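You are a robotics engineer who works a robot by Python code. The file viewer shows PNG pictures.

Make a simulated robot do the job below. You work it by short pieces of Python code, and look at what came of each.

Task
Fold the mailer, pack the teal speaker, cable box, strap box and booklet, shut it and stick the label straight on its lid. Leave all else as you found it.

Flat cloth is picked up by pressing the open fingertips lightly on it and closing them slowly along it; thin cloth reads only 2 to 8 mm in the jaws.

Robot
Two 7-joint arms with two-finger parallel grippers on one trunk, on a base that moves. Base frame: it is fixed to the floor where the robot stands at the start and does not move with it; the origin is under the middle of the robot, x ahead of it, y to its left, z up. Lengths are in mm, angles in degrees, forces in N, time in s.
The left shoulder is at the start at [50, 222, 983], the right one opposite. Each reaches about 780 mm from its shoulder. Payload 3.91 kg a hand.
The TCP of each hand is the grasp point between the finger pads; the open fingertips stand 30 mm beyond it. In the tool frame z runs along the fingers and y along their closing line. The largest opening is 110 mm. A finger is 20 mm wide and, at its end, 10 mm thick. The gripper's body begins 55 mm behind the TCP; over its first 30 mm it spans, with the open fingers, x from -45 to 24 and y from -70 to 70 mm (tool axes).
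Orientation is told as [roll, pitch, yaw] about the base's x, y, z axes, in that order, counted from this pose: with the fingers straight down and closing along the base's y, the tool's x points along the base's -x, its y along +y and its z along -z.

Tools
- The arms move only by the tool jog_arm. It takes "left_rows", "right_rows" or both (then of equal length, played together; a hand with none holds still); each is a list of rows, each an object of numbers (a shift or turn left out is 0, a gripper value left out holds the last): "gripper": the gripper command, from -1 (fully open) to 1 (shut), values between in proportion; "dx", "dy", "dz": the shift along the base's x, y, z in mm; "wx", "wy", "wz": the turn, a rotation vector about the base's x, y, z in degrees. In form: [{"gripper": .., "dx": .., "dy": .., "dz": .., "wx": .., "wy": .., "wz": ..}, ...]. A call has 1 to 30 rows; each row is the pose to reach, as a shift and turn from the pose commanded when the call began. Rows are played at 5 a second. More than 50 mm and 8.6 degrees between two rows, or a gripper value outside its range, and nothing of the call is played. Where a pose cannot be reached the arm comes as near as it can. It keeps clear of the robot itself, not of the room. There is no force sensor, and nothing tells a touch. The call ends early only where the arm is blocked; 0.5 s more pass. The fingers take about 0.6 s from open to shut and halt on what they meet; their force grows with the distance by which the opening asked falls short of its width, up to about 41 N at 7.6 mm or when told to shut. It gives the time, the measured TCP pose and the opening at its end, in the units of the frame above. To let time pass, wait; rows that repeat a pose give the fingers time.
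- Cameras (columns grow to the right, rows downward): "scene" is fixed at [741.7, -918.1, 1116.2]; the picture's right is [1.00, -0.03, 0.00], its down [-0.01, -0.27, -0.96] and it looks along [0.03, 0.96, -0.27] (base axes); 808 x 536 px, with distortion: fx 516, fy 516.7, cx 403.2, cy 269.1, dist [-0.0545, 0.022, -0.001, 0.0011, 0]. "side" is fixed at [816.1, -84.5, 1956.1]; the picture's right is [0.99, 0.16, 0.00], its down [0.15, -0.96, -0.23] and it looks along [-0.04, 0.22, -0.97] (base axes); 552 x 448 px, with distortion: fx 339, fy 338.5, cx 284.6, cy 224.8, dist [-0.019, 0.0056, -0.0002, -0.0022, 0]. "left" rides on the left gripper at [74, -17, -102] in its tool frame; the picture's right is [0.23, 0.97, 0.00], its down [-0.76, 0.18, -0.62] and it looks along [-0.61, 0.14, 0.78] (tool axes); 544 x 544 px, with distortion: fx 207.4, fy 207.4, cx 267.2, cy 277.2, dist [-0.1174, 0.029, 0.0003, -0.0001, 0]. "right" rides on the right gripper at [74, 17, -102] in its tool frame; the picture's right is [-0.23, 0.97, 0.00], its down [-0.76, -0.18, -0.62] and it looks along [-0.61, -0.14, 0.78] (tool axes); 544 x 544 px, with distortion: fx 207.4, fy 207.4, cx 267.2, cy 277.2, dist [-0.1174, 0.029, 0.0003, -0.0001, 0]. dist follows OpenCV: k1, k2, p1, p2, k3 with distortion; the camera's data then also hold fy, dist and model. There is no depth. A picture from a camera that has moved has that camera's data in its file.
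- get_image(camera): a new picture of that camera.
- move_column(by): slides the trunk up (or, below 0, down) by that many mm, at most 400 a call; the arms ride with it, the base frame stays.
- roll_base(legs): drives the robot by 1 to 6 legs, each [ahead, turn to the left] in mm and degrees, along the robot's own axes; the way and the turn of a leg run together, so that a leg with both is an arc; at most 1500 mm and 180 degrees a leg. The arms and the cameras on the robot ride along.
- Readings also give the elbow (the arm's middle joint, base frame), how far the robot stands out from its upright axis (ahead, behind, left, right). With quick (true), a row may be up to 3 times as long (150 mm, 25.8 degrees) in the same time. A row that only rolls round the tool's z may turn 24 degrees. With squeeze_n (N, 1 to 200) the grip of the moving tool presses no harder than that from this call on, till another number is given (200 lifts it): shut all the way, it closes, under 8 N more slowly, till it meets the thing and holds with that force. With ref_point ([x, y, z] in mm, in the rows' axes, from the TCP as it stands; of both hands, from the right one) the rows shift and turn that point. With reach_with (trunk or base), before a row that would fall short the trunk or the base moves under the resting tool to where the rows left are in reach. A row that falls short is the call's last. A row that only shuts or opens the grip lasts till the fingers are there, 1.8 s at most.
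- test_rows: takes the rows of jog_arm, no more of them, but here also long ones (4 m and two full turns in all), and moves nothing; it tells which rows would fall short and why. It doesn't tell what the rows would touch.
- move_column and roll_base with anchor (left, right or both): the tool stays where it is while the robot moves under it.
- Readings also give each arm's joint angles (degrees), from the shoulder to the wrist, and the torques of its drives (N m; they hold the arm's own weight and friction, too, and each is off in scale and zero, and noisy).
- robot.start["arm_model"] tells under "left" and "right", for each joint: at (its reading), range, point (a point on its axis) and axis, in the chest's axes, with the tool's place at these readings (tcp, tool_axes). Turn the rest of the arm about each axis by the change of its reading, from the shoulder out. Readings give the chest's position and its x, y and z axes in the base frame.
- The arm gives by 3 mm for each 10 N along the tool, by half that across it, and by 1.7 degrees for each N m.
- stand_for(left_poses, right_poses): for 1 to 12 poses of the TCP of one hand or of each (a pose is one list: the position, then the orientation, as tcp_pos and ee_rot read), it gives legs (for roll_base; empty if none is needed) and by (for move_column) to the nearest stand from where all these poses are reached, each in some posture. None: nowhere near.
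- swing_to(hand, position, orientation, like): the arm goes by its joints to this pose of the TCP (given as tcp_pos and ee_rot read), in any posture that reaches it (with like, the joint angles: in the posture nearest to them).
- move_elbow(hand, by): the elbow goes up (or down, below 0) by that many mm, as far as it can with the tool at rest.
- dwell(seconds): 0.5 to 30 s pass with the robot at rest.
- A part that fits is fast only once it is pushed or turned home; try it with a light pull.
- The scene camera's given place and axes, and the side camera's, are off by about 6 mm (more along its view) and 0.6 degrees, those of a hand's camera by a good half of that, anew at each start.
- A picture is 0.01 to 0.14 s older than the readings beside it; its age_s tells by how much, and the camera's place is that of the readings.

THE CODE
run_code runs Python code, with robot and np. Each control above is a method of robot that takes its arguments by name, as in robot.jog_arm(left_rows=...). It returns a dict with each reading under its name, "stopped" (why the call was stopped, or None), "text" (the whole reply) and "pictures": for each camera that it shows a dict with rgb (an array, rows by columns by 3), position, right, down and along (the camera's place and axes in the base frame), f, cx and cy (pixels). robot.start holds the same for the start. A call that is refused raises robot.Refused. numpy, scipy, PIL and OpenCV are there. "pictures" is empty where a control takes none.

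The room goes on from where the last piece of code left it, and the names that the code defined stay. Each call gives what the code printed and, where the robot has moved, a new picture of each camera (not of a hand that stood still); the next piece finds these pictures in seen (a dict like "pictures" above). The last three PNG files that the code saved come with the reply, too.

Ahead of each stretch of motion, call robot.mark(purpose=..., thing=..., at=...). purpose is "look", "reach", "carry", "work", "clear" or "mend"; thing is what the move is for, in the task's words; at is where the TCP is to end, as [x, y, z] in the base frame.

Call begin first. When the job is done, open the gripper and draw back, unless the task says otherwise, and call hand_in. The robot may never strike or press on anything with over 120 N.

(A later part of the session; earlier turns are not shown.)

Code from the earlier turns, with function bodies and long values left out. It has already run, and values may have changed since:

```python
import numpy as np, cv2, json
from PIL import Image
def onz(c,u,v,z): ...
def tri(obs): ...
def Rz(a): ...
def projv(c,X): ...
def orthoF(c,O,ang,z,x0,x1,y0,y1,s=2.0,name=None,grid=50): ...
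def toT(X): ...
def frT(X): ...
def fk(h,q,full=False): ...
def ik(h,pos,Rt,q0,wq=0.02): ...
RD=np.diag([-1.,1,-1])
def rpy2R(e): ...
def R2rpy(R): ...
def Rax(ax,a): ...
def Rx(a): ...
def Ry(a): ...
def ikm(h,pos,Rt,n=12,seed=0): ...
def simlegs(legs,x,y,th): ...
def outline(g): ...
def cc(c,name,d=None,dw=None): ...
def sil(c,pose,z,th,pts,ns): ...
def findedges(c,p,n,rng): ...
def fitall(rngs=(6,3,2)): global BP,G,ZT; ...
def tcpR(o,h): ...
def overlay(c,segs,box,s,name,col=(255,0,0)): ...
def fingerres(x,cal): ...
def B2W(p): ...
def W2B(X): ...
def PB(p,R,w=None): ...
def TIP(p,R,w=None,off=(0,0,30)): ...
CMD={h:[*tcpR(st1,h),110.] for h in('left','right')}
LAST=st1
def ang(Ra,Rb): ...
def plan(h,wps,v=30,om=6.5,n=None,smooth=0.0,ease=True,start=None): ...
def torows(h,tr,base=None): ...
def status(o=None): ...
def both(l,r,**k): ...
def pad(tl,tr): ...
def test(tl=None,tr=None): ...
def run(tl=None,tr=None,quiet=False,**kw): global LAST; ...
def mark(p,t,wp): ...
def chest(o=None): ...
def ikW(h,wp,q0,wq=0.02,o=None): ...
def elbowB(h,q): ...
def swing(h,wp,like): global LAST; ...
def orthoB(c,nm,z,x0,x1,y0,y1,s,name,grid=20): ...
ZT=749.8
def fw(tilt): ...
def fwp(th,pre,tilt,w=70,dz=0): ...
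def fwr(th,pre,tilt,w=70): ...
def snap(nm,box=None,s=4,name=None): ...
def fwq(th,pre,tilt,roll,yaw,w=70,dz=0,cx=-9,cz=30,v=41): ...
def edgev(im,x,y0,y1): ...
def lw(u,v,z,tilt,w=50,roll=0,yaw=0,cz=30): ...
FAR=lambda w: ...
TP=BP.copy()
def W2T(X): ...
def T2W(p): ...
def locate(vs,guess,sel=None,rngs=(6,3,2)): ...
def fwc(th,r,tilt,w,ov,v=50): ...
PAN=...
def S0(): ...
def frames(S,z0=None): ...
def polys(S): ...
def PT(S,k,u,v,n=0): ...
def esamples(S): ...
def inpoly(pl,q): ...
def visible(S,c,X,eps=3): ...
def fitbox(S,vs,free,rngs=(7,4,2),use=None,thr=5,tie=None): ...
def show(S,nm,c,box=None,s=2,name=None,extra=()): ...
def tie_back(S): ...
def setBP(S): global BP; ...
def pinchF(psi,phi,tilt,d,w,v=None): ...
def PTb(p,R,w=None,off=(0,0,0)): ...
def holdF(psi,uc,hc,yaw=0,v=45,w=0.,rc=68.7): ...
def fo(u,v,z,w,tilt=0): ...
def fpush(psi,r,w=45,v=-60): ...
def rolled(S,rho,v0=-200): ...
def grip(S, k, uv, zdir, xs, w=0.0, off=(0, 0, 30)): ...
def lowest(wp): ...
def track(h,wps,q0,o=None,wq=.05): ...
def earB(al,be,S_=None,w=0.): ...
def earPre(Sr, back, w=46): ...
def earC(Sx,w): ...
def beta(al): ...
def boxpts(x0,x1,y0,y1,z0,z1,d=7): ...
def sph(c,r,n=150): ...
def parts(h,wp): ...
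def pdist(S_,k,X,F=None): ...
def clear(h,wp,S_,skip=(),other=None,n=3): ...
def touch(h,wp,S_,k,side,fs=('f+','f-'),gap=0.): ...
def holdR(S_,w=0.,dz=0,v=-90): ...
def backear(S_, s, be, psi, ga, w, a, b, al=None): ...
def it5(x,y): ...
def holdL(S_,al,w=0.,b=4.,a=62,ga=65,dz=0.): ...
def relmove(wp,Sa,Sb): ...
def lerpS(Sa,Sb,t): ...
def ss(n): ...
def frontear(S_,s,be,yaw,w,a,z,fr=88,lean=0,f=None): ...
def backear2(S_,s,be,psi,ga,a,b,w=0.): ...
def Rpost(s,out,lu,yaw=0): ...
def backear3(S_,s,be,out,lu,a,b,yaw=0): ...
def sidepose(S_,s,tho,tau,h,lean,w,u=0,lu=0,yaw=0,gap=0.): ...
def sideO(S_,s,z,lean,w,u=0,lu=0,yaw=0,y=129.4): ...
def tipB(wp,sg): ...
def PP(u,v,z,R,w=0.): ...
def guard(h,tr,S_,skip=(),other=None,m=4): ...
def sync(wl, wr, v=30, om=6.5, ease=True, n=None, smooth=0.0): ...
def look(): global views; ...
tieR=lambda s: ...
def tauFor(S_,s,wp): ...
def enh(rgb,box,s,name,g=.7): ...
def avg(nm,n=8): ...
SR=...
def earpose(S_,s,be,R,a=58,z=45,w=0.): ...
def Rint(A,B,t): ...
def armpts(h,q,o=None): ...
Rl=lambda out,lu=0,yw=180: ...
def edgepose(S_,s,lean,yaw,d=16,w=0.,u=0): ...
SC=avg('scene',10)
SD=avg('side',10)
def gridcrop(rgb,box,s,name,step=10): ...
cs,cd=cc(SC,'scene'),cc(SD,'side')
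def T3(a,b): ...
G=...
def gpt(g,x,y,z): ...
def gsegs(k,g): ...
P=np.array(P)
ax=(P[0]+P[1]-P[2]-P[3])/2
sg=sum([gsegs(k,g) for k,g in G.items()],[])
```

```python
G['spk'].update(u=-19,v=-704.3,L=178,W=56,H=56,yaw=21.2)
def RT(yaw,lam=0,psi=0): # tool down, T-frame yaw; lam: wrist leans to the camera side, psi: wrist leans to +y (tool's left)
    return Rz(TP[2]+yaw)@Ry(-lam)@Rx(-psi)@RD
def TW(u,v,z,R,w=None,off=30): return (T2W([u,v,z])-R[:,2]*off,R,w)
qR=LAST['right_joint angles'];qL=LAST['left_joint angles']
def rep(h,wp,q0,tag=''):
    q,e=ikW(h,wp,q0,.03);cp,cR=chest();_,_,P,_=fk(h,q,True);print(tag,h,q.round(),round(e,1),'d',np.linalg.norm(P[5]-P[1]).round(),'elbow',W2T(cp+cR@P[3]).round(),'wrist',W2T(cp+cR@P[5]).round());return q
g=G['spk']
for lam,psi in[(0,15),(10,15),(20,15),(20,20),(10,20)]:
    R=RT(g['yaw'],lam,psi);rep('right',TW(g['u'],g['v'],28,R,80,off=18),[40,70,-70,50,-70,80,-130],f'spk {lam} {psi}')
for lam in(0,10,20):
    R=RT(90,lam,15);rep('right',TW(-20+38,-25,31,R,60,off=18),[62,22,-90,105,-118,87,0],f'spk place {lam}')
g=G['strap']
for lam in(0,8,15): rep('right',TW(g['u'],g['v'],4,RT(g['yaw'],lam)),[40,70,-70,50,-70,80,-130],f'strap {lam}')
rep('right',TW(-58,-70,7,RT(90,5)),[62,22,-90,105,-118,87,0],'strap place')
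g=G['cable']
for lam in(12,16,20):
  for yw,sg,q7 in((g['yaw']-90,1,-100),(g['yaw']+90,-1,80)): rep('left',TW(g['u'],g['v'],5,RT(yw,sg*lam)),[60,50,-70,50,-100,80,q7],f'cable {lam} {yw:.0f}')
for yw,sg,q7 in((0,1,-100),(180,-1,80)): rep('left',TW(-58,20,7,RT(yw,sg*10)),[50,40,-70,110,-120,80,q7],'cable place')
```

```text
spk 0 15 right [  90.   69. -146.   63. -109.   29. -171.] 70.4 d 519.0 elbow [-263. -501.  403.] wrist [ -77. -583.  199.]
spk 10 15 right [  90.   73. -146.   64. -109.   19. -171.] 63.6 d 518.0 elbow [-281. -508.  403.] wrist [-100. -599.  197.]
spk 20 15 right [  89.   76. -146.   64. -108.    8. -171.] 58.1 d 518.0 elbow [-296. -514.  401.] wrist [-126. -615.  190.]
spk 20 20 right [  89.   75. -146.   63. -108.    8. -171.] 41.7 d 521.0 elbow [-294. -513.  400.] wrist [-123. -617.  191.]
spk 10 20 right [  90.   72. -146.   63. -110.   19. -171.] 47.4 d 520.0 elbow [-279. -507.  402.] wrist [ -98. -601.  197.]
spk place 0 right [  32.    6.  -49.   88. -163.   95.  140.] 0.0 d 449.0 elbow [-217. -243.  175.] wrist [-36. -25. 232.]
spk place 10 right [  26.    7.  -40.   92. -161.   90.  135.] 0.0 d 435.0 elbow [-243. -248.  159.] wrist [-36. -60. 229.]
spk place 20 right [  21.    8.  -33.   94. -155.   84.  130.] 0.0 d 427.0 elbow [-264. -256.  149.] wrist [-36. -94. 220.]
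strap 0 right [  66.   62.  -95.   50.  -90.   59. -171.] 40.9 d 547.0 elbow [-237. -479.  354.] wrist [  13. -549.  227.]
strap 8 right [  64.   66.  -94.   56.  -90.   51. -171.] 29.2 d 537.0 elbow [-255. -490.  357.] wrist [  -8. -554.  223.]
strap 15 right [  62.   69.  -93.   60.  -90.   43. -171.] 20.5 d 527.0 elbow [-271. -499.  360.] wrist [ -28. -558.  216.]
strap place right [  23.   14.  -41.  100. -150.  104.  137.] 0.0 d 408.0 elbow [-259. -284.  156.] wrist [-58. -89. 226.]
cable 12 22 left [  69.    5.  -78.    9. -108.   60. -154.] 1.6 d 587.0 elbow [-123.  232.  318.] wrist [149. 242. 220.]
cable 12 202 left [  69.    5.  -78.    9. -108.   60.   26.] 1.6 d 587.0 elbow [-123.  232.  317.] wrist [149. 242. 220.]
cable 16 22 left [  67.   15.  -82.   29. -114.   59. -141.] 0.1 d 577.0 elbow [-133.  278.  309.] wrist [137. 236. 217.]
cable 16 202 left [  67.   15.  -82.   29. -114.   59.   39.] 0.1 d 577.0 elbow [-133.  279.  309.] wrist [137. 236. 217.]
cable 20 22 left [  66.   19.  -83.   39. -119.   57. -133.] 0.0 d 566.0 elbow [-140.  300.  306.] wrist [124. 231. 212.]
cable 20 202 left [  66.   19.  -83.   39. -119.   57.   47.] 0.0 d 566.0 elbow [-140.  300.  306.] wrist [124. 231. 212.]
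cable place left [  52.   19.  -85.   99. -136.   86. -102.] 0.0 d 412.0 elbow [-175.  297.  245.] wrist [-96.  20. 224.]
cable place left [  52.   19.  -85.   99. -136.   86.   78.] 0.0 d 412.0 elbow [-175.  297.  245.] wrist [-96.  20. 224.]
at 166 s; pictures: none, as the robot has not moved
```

```python
g=G['spk']
for lam,psi in[(0,15),(10,15),(20,15),(30,15),(20,20),(10,20)]:
    R=RT(g['yaw']+180,-lam,-psi);rep('right',TW(g['u'],g['v'],28,R,80,off=18),[40,70,-70,50,-70,80,-20],f'spk {lam} {psi}')
for bv in(-25,-60):
 for lam,psi in((0,15),(10,15),(20,15),(20,8)):
    R=RT(270,-lam,-psi);rep('right',TW(-20+38,bv,31,R,60,off=18),[62,22,-90,105,-118,87,0],f'spk place {bv} {lam} {psi}')
g=G['strap']
for lam in(0,8,15): rep('right',TW(g['u'],g['v'],4,RT(g['yaw']+180,-lam)),[40,70,-70,50,-70,80,-30],f'strap {lam}')
rep('right',TW(-58,-70,7,RT(270,-5)),[62,22,-90,105,-118,87,0],'strap place')
```

```text
spk 0 15 right [ 56.  60. -77.  24. -91.  56. -55.] 0.1 d 581.0 elbow [-240. -474.  331.] wrist [ -39. -654.  229.]
spk 10 15 right [ 48.  67. -69.  33. -83.  49. -56.] 0.0 d 573.0 elbow [-275. -493.  334.] wrist [ -71. -667.  226.]
spk 20 15 right [ 38.  70. -60.  36. -70.  43. -64.] 0.0 d 569.0 elbow [-299. -502.  333.] wrist [-103. -679.  217.]
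spk 30 15 right [ 27.  71. -49.  36. -56.  40. -77.] 0.0 d 569.0 elbow [-315. -504.  324.] wrist [-132. -690.  202.]
spk 20 20 right [ 36.  74. -64.  46. -75.  34. -53.] 0.0 d 555.0 elbow [-313. -509.  344.] wrist [-107. -662.  212.]
spk 10 20 right [ 45.  71. -70.  43. -90.  43. -45.] 0.0 d 559.0 elbow [-293. -502.  342.] wrist [ -76. -650.  220.]
spk place -25 0 15 right [  65.   18.  -93.   88. -129.   76.  -11.] 0.0 d 449.0 elbow [-124. -293.  295.] wrist [-36. -25. 232.]
spk place -25 10 15 right [  62.   24.  -90.   92. -129.   67.  -13.] 0.0 d 435.0 elbow [-138. -324.  287.] wrist [-36. -60. 229.]
spk place -25 20 15 right [  58.   29.  -87.   94. -127.   57.  -15.] 0.0 d 427.0 elbow [-154. -351.  278.] wrist [-36. -94. 220.]
spk place -25 20 8 right [  58.   28.  -84.   89. -116.   60.  -25.] 0.0 d 445.0 elbow [-150. -343.  278.] wrist [-11. -95. 225.]
spk place -60 0 15 right [  65.   24.  -93.   93. -129.   75.  -13.] 0.0 d 434.0 elbow [-132. -324.  298.] wrist [-36. -60. 232.]
spk place -60 10 15 right [  62.   30.  -90.   96. -128.   65.  -15.] 0.0 d 423.0 elbow [-148. -353.  291.] wrist [-36. -95. 229.]
spk place -60 20 15 right [  58.   35.  -86.   97. -125.   55.  -19.] 0.0 d 417.0 elbow [-166. -378.  285.] wrist [ -36. -129.  220.]
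spk place -60 20 8 right [  58.   33.  -83.   92. -114.   59.  -28.] 0.0 d 436.0 elbow [-162. -370.  283.] wrist [ -11. -130.  225.]
strap 0 right [ 64.  44. -80.   9. -84.  70. -25.] 1.9 d 587.0 elbow [-176. -415.  320.] wrist [  32. -592.  224.]
strap 8 right [ 55.  59. -72.  39. -89.  61. -11.] 0.0 d 566.0 elbow [-239. -472.  327.] wrist [   4. -587.  222.]
strap 15 right [ 49.  66. -69.  51. -90.  52.  -6.] 0.0 d 547.0 elbow [-270. -490.  332.] wrist [ -22. -582.  216.]
strap place right [  60.   30.  -90.  100. -117.   75.  -16.] 0.0 d 408.0 elbow [-153. -356.  284.] wrist [-58. -89. 226.]
at 166 s; pictures: none, as the robot has not moved
```

```python
S={**SR,'u':-92.4,'v':96.6,'yaw':-1.7,'oL':90,'bL':90,'iL':90,'efL':90,'ebL':90,'front':85,'back':85.5,'lid':-3}
Sb={**S,'u':-20,'v':-50,'yaw':0.}
bL=(tcpR(LAST,'left')[0],CMD['left'][1],2.);bR=(tcpR(LAST,'right')[0],CMD['right'][1],0.)
def via(t,dz): 
    Sx={**S,**{k:S[k]+(Sb[k]-S[k])*t for k in('u','v','yaw')},'w':dz};return relmove(bL,S,Sx),relmove(bR,S,Sx)
W=[via(0,3),via(.12,7),via(.88,7),via(1,2),via(1,-.5)]
tl,tr=sync([w[0] for w in W],[w[1] for w in W],v=20,smooth=.2);print(len(tl));test(tl,tr)
mark('carry','mailer',tr[-1]);run(tl,tr)
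S=Sb;setBP(S)
mark('clear','mailer',tr[-1]);run([(*tl[-1][:2],30.)],[(*tr[-1][:2],30.)])
cl=avg('left');cr=avg('right');look()
enh(cl['rgb'],(200,0,544,340),3,'l_z.png');enh(cr['rgb'],(160,0,544,340),3,'r_z.png')
```

```text
11
TEST every row is in reach
L B [ 55.4 -16.5  79.9] err [-1.6  2.1  0.7] [ 0.2 -0.5  0.1] w 8.8 q [  53   24  -71   97 -124   95   64] T [12.17, -2.8, 5.74, 3.02, 0.62, -1.13, -0.2]
R B [  79.3 -266.    68.1] err [-1.3  1.1  0.4] [-0.2 -0.1  0. ] w 8.5 q [  65   43  -88  101 -111   79 -118] T [7.45, 1.49, 3.98, 2.79, 0.3, -0.32, 0.0]
["left joints allow a turn about the tool's z of: [240.0, -130.0]", "right joints allow a turn about the tool's z of: [320.0, -50.0]"]
L B [-16.4 123.1  78.3] err [-0.3 -1.5 -0.9] [-0.3 -0.   0.1] w 30.9 q [  53   24  -71   97 -123   95   64] T [11.55, 0.83, 5.42, 2.56, 0.29, 0.47, -0.12]
R B [  -1.  -121.9   68.4] err [-1.1  2.6  0.7] [ 0.1  0.2 -0.1] w 29.8 q [  65   43  -88  101 -111   79 -119] T [7.51, 4.04, 4.02, 1.86, -0.05, 0.36, -0.08]
["left joints allow a turn about the tool's z of: [240.0, -130.0]", "right joints allow a turn about the tool's z of: [320.0, -50.0]"]
at 169 s; pictures: scene, right, left, side, l_z.png, r_z.png
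```

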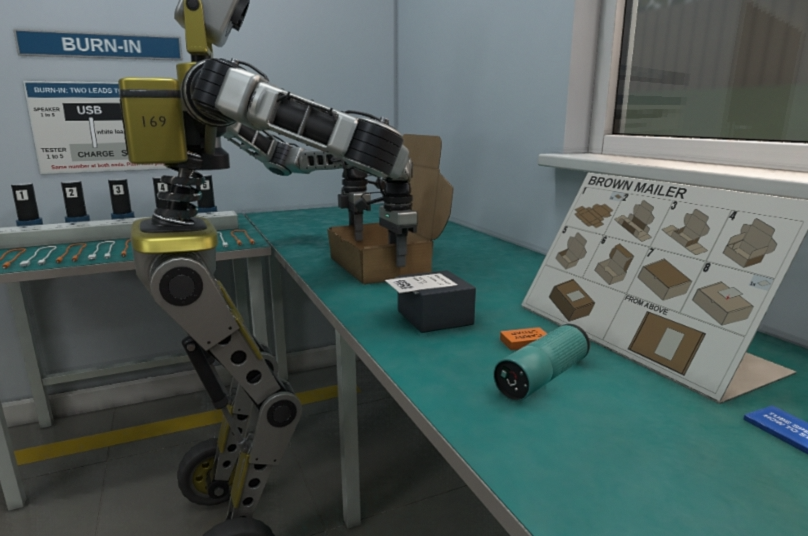

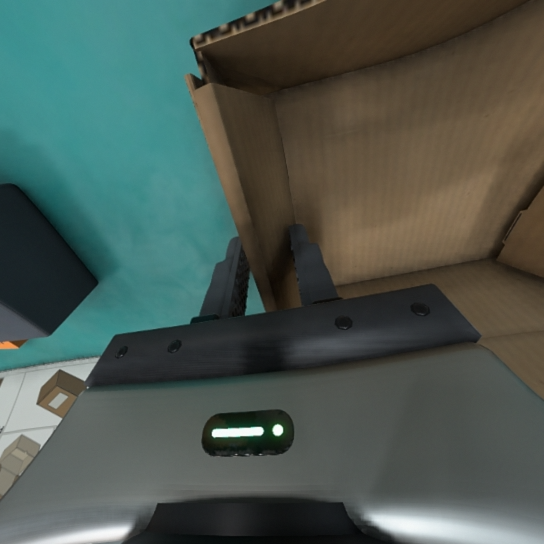

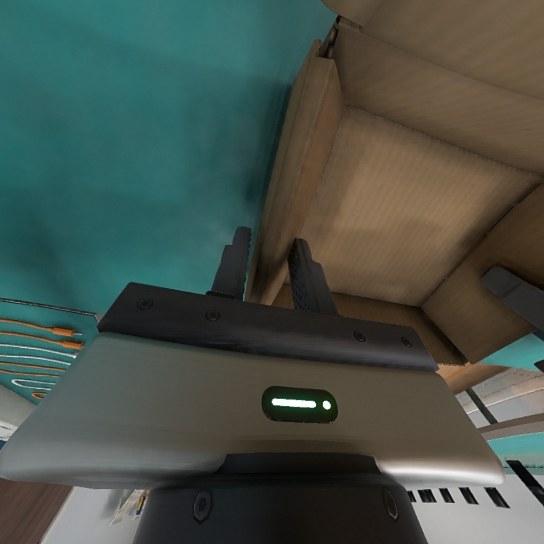

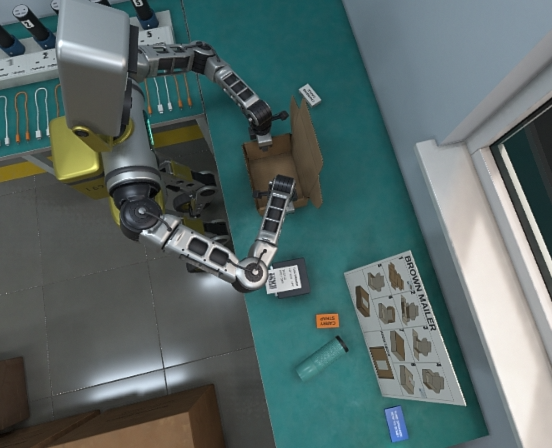

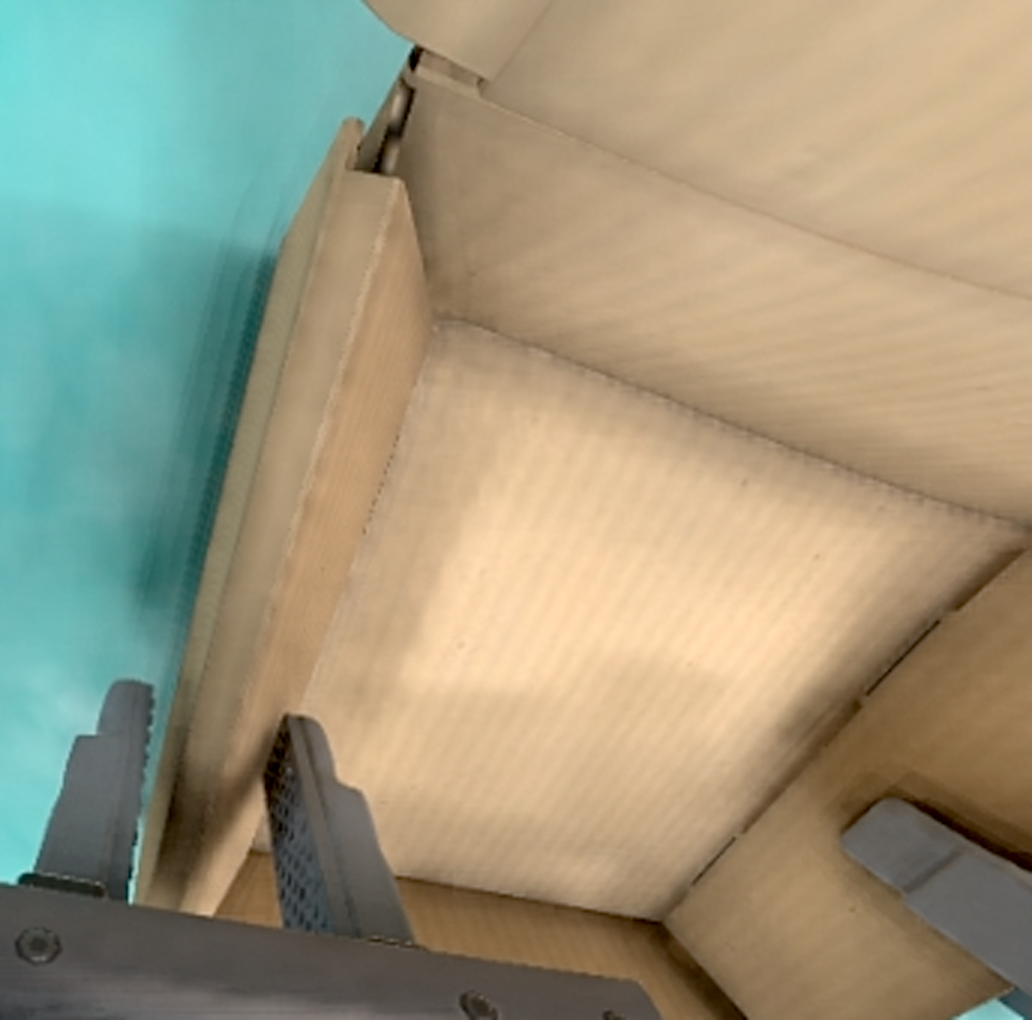

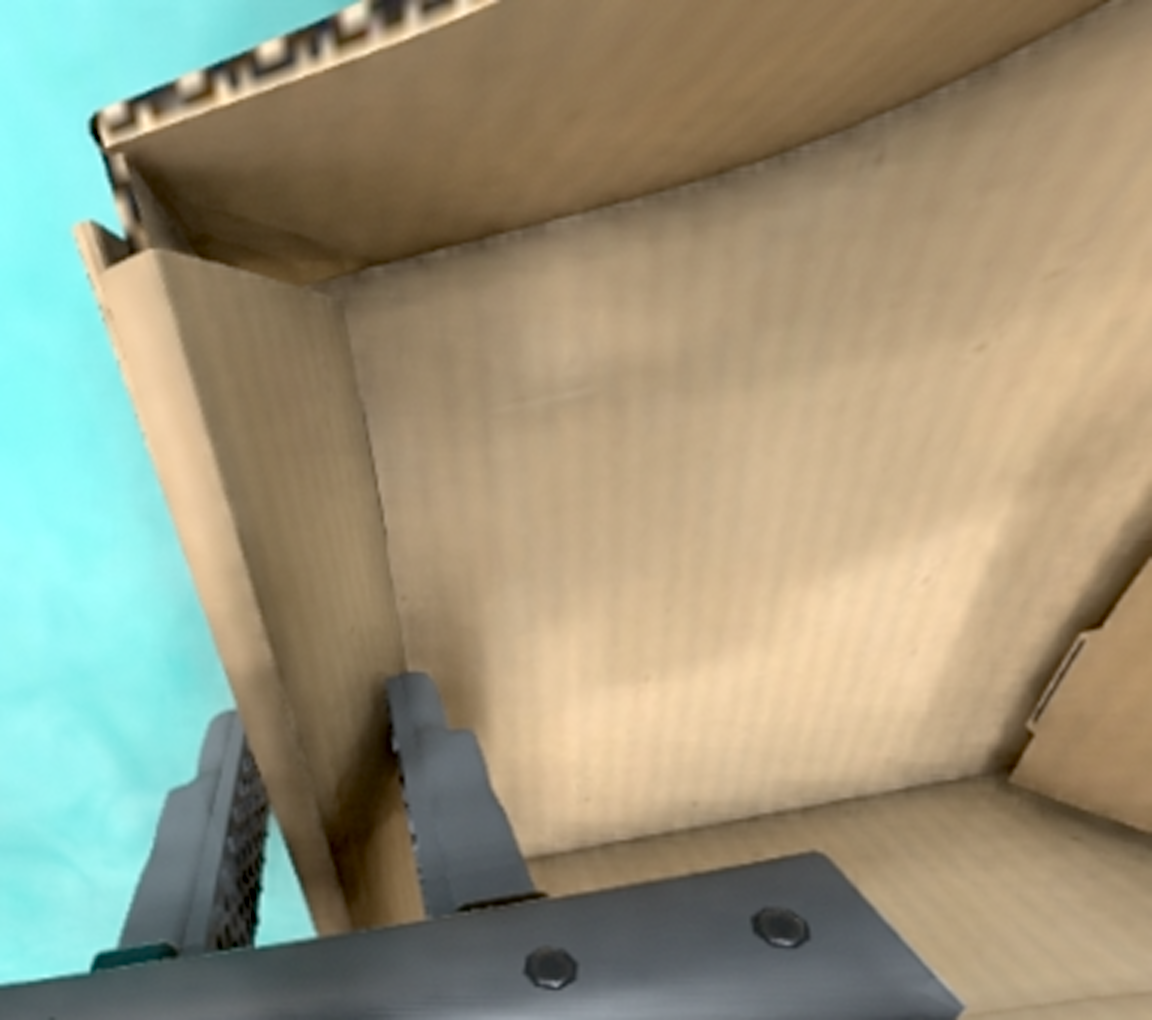

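```python
pL,RL,_=CMD['left'];pR,RR,_=CMD['right'];up=np.array([0,0,1.])
mark('mend','side walls of the mailer',(pR,))
o=run([(pL+up*.7,RL,16.),(pL+up*1.5,RL,5.),(pL+up*1.5,RL,5.)],[(pR+up*.3,RR,16.),(pR+up*.6,RR,5.5),(pR+up*.6,RR,5.5)])
if max(o['left_gripper_width'],o['right_gripper_width'])<9.8:
    mark('work','side walls of the mailer',(pR-up*12,))
    o=run([(pL-up*z,RL,5.) for z in(4,8,12)],[(pR-up*z,RR,5.5) for z in(4,8,12)])
cl=avg('left');cr=avg('right')
enh(cl['rgb'],(440,150,544,330),6,'l_z.png');enh(cr['rgb'],(160,30,544,300),3,'r_z.png')
```

```text
L B [-16.1 125.2  80. ] err [ 0.1  0.6 -0.7] [ 0.2 -0.1 -0. ] w 8.5 q [  53   24  -71   97 -123   95   64] T [13.31, -1.9, 6.0, 3.27, 0.37, -0.44, -0.07]
R B [  -1.5 -124.3   67.4] err [-1.7  0.3 -0.9] [-0.2  0.1 -0.1] w 8.8 q [  65   43  -88  101 -111   79 -118] T [7.96, -0.13, 4.43, 3.31, 0.3, -0.48, -0.04]
["left joints allow a turn about the tool's z of: [240.0, -130.0]", "right joints allow a turn about the tool's z of: [320.0, -50.0]"]
L B [-17.  125.4  78.7] err [-0.8  0.8 11.5] [ 0.2 -0.6  0.2] w 8.5 q [  52   24  -72   97 -124   95   64] T [7.01, -0.39, 1.43, -0.25, -0.23, -1.34, -0.07]
R B [  -0.9 -123.6   66.1] err [-1.   1.  10.4] [-0.3 -0.4 -0.2] w 8.9 q [  64   43  -88  100 -112   78 -119] T [2.65, -2.63, 0.9, 1.27, 0.14, -1.73, -0.01]
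["left joints allow a turn about the tool's z of: [240.0, -130.0]", "right joints allow a turn about the tool's z of: [330.0, -50.0]"]
at 172 s; pictures: scene, right, left, side, l_z.png, r_z.png
```

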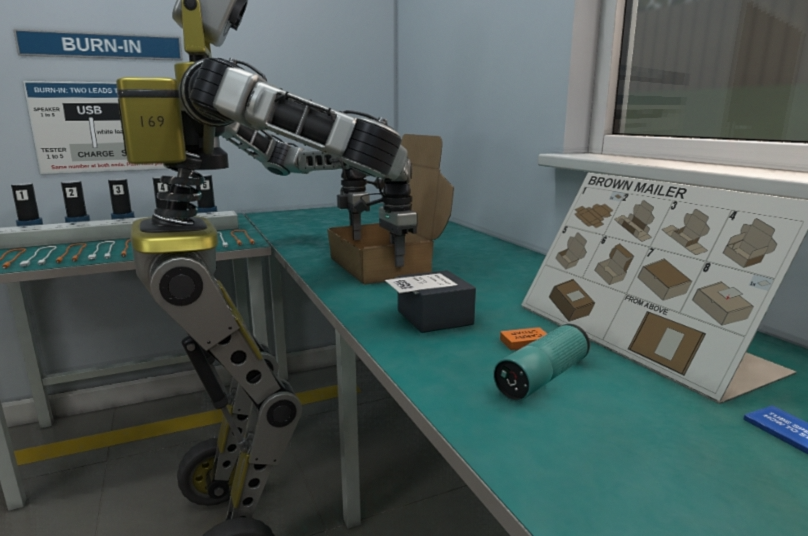

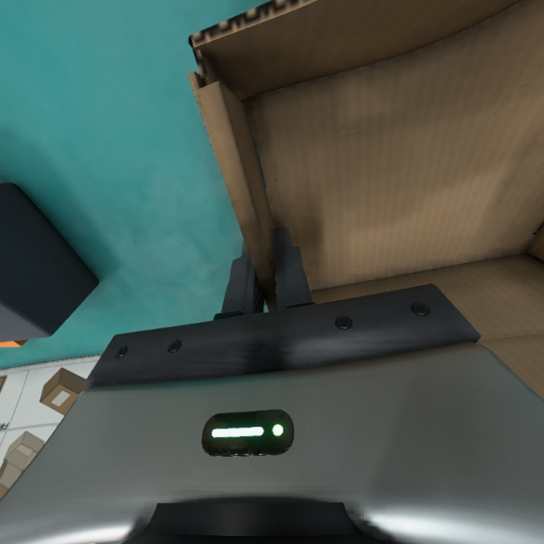

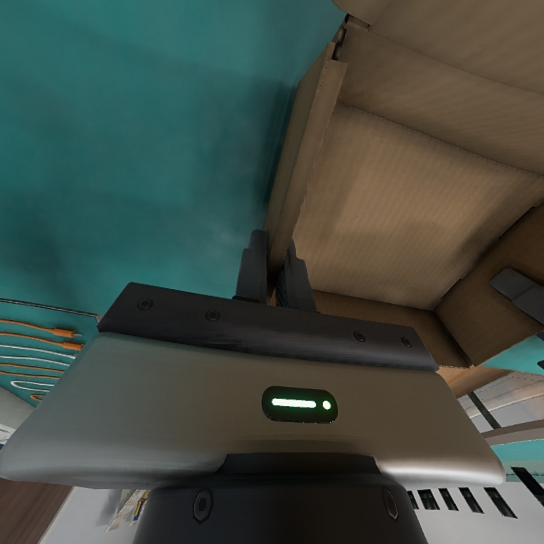

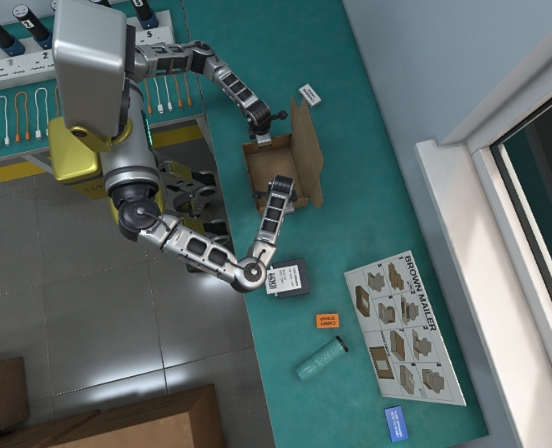

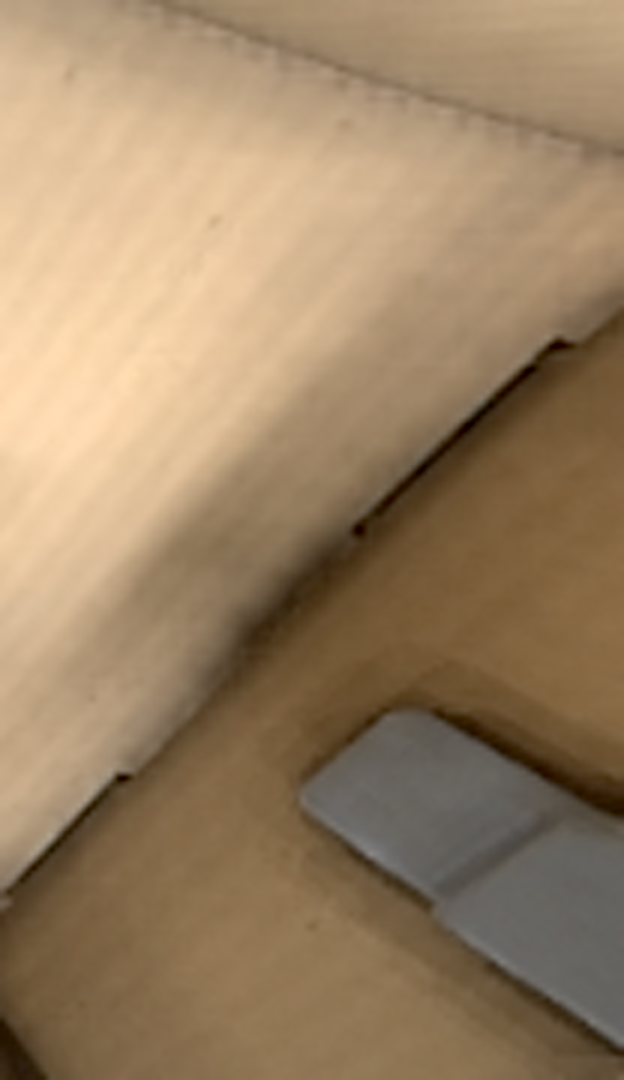

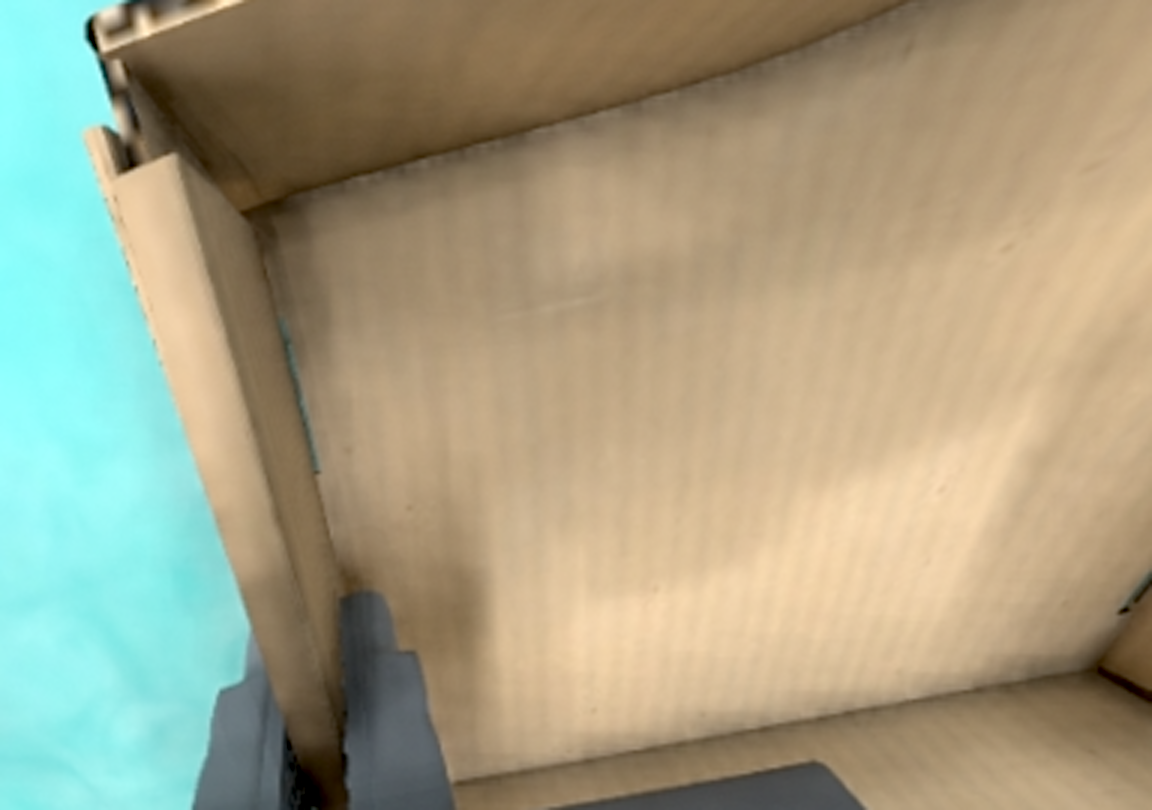

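```python
print(o['text'][-300:])
gridcrop(cr['rgb'],(180,30,270,130),12,'a.png',5);gridcrop(cl['rgb'],(305,5,375,115),12,'b.png',5)
```

```text
urn about the tool's z of: [330.0, -50.0]
trunk travel left (down, up): [-409.0, 73.0]
robot x, y, heading: [306.5, 238.2, 25.1]
stands out: [509.0, 293.0, 391.0, 472.0]
chest position: [300.5, 231.6, 1169.9]
chest axes: [[0.9079, 0.4192, 0.0039], [-0.4192, 0.9079, -0.0003], [-0.0037, -0.0014, 1.0]]
at 172 s; pictures: a.png, b.png
```

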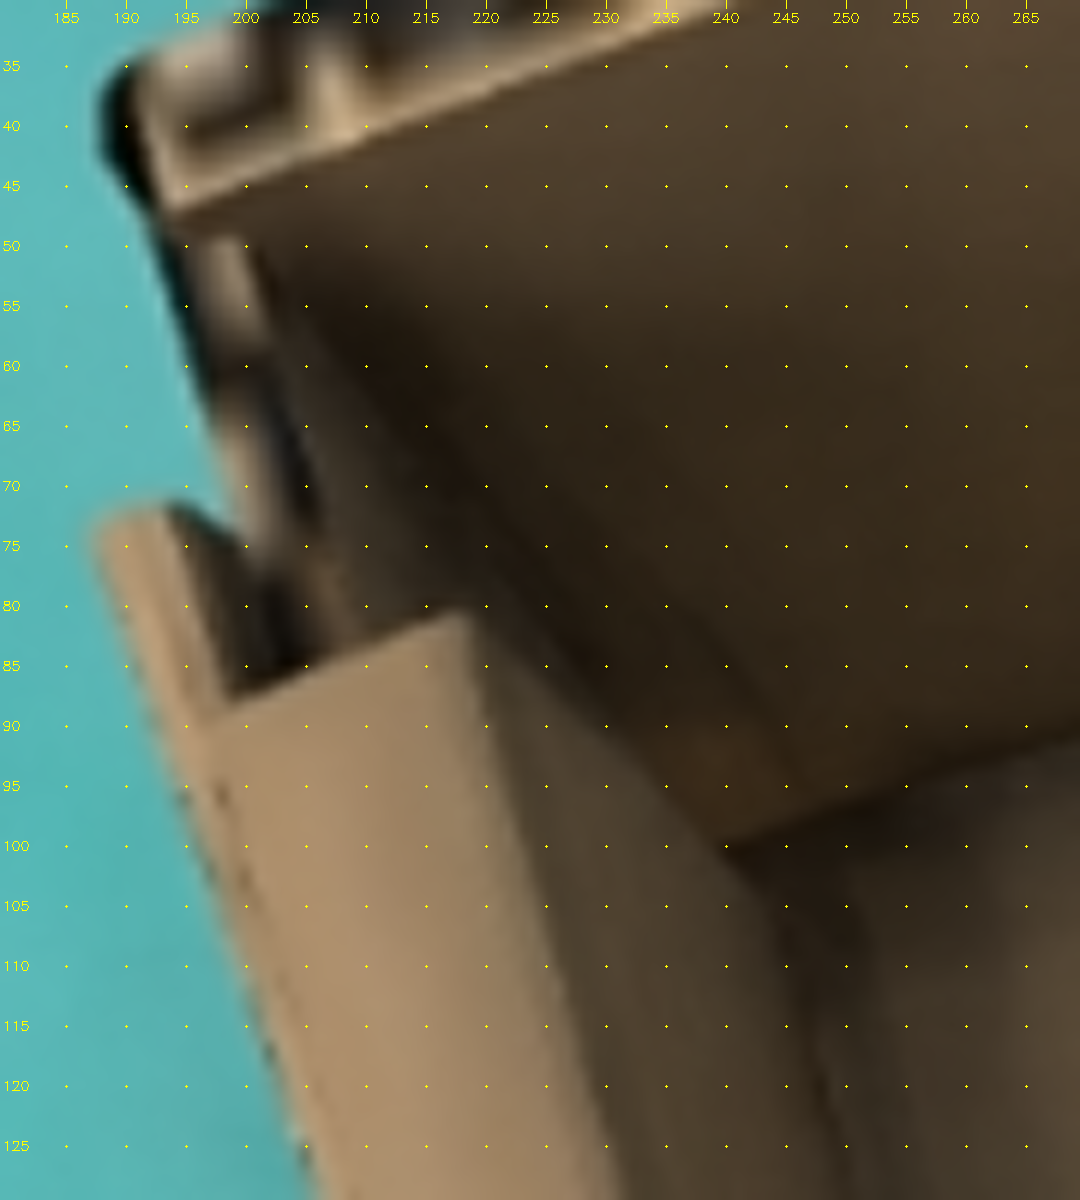

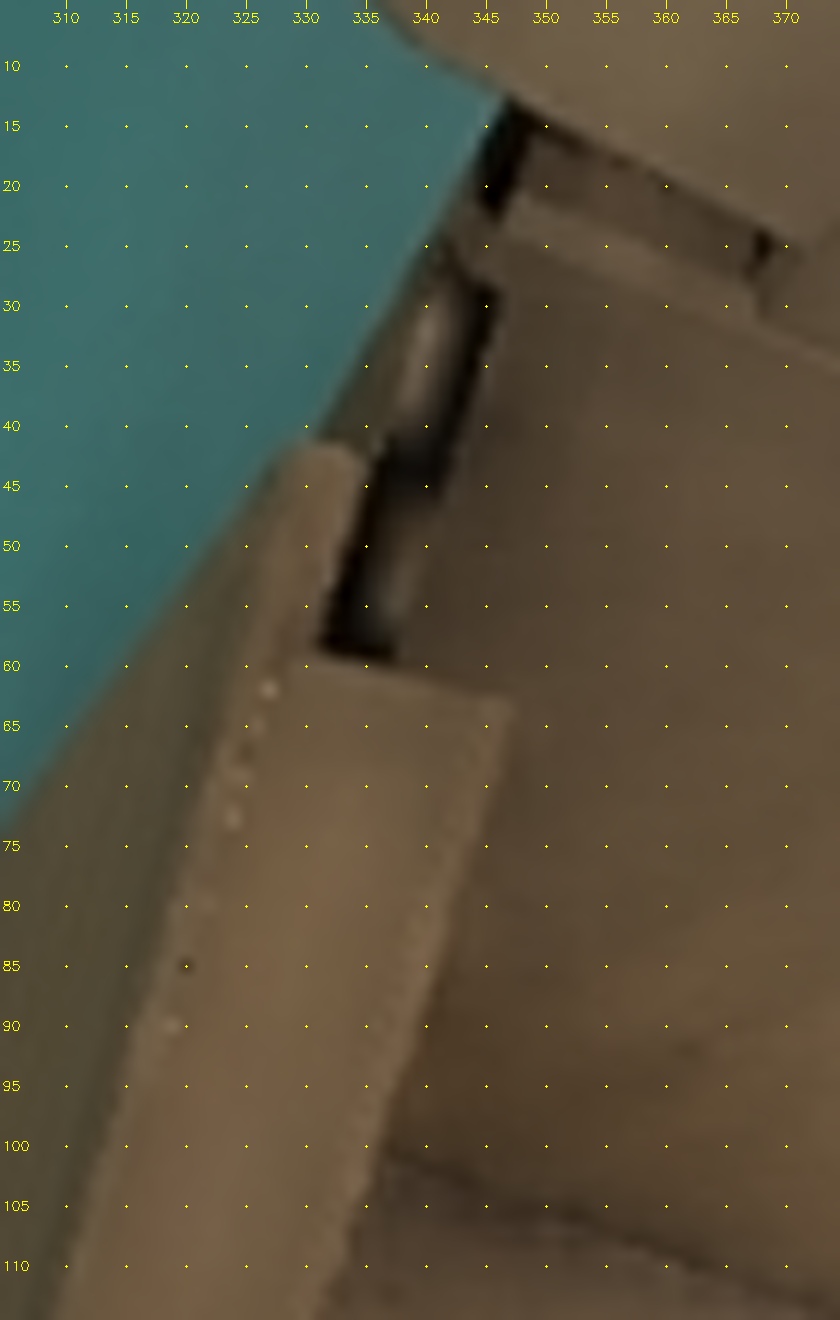

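```python
cl=avg('left',24);cr=avg('right',24)
enh(cl['rgb'],(420,270,520,380),11,'l_z.png',.6);enh(cr['rgb'],(494,205,544,285),14,'r_z.png',.7);enh(cl['rgb'],(470,170,544,270),12,'l_z2.png',.7)
```

```text
at 172 s; pictures: l_z.png, r_z.png, l_z2.png
```

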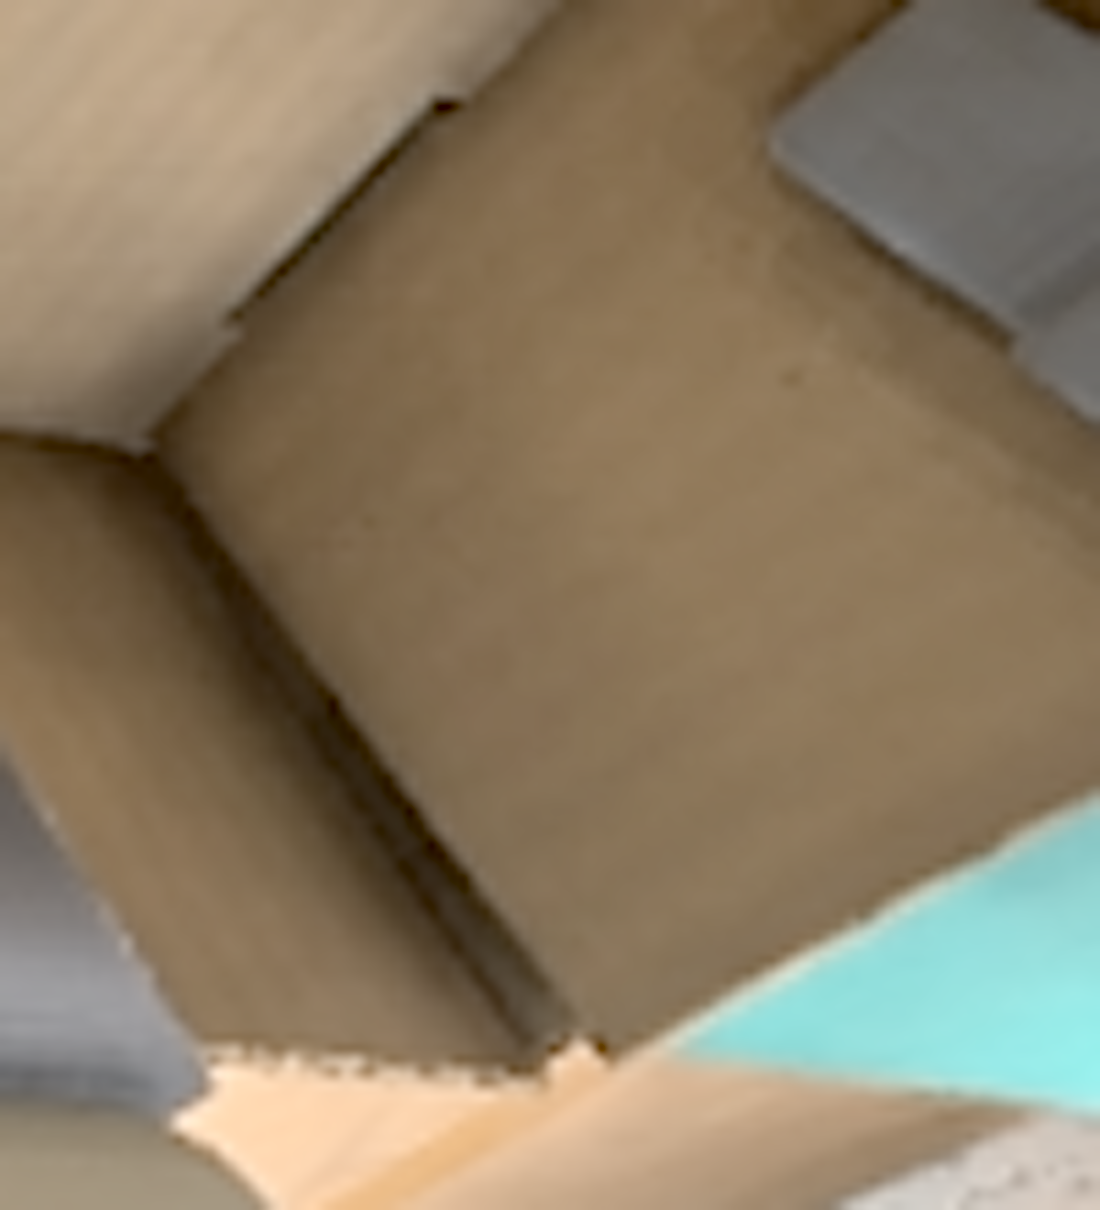

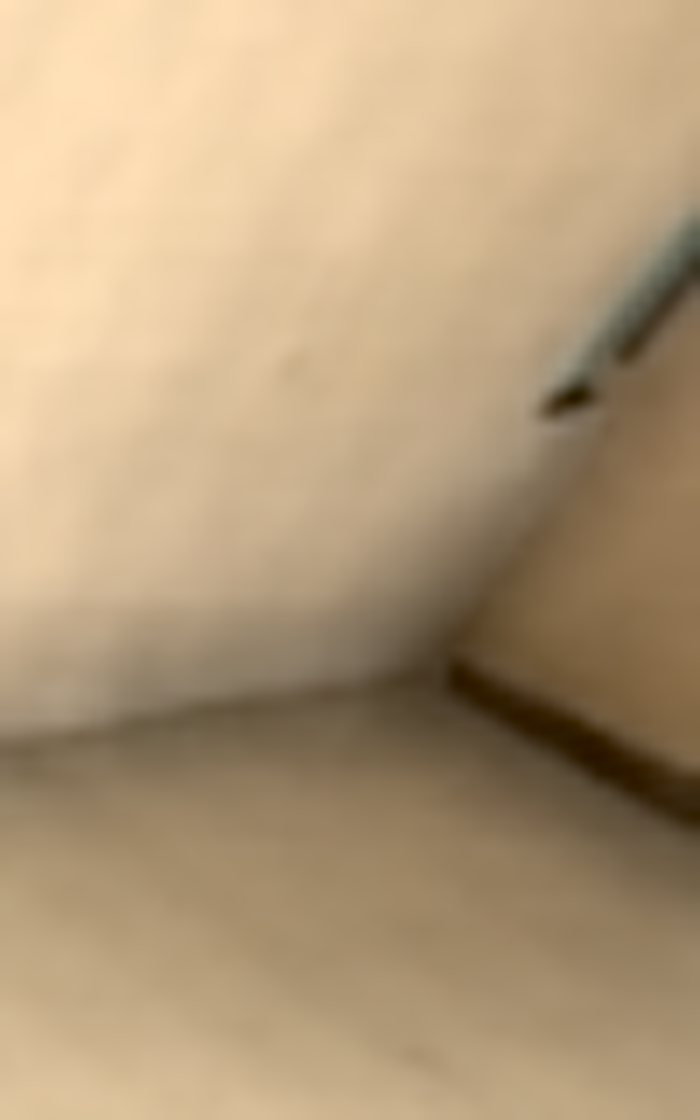

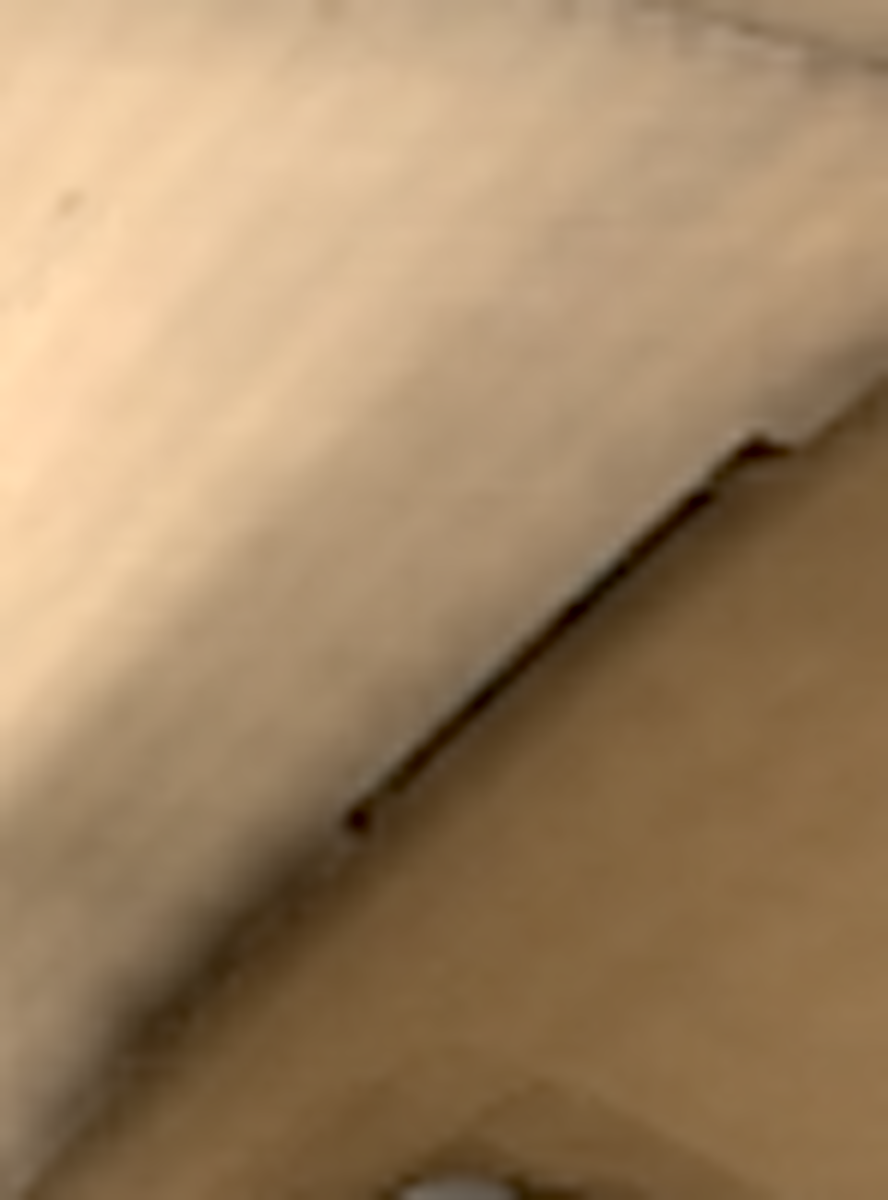

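```python
mark('work','right side wall of the mailer',(pR-up*18,))
o=run([(pL-up*7,RL,5.),(pL-up*3,RL,5.)],[(pR-up*15,RR,5.5),(pR-up*18,RR,5.5)])
cl=avg('left',12);enh(cl['rgb'],(470,170,544,270),10,'l_z2.png',.7)
mark('work','left side wall of the mailer',(pL-up*18,))
zR=W2B(tcpR(o,'right')[0])[2]-W2B(pR)[2]
o=run([(pL-up*z,RL,5.) for z in(8,14,18)],[(pR+up*z,RR,5.5) for z in(zR-9,zR-4,zR-4)])
cr=avg('right',12);enh(cr['rgb'],(494,205,544,285),12,'r_z.png',.7)
```

```text
L B [-17.  125.4  78.7] err [-0.8  0.8  2.5] [ 0.2 -0.6  0.2] w 8.5 q [  53   24  -72   97 -124   95   64] T [10.6, -1.15, 4.34, 2.87, 0.91, -0.2, -0.09]
R B [  -0.9 -124.8   65.6] err [-1.  -0.2 15.9] [-0.6 -0.4  0.1] w 9.1 q [  64   43  -88  100 -112   78 -119] T [1.2, 0.18, -0.03, -0.67, -0.58, -2.42, -0.08]
["left joints allow a turn about the tool's z of: [240.0, -130.0]", "right joints allow a turn about the tool's z of: [330.0, -50.0]"]
L B [-15.2 125.4  73.5] err [ 0.9  0.8 12.3] [ 0.3 -0.5  0.3] w 9.3 q [  52   24  -72   96 -124   94   64] T [4.51, -0.54, 0.75, -0.31, 0.13, -1.77, -0.14]
R B [  -0.8 -124.9   65.6] err [-0.9 -0.4  4. ] [-0.5 -0.4  0.1] w 9.1 q [  64   43  -88  100 -112   78 -118] T [6.43, -0.27, 3.43, 3.14, 0.74, -0.57, -0.04]
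["left joints allow a turn about the tool's z of: [240.0, -130.0]", "right joints allow a turn about the tool's z of: [330.0, -50.0]"]
at 174 s; pictures: scene, left, side, l_z2.png, r_z.png
```

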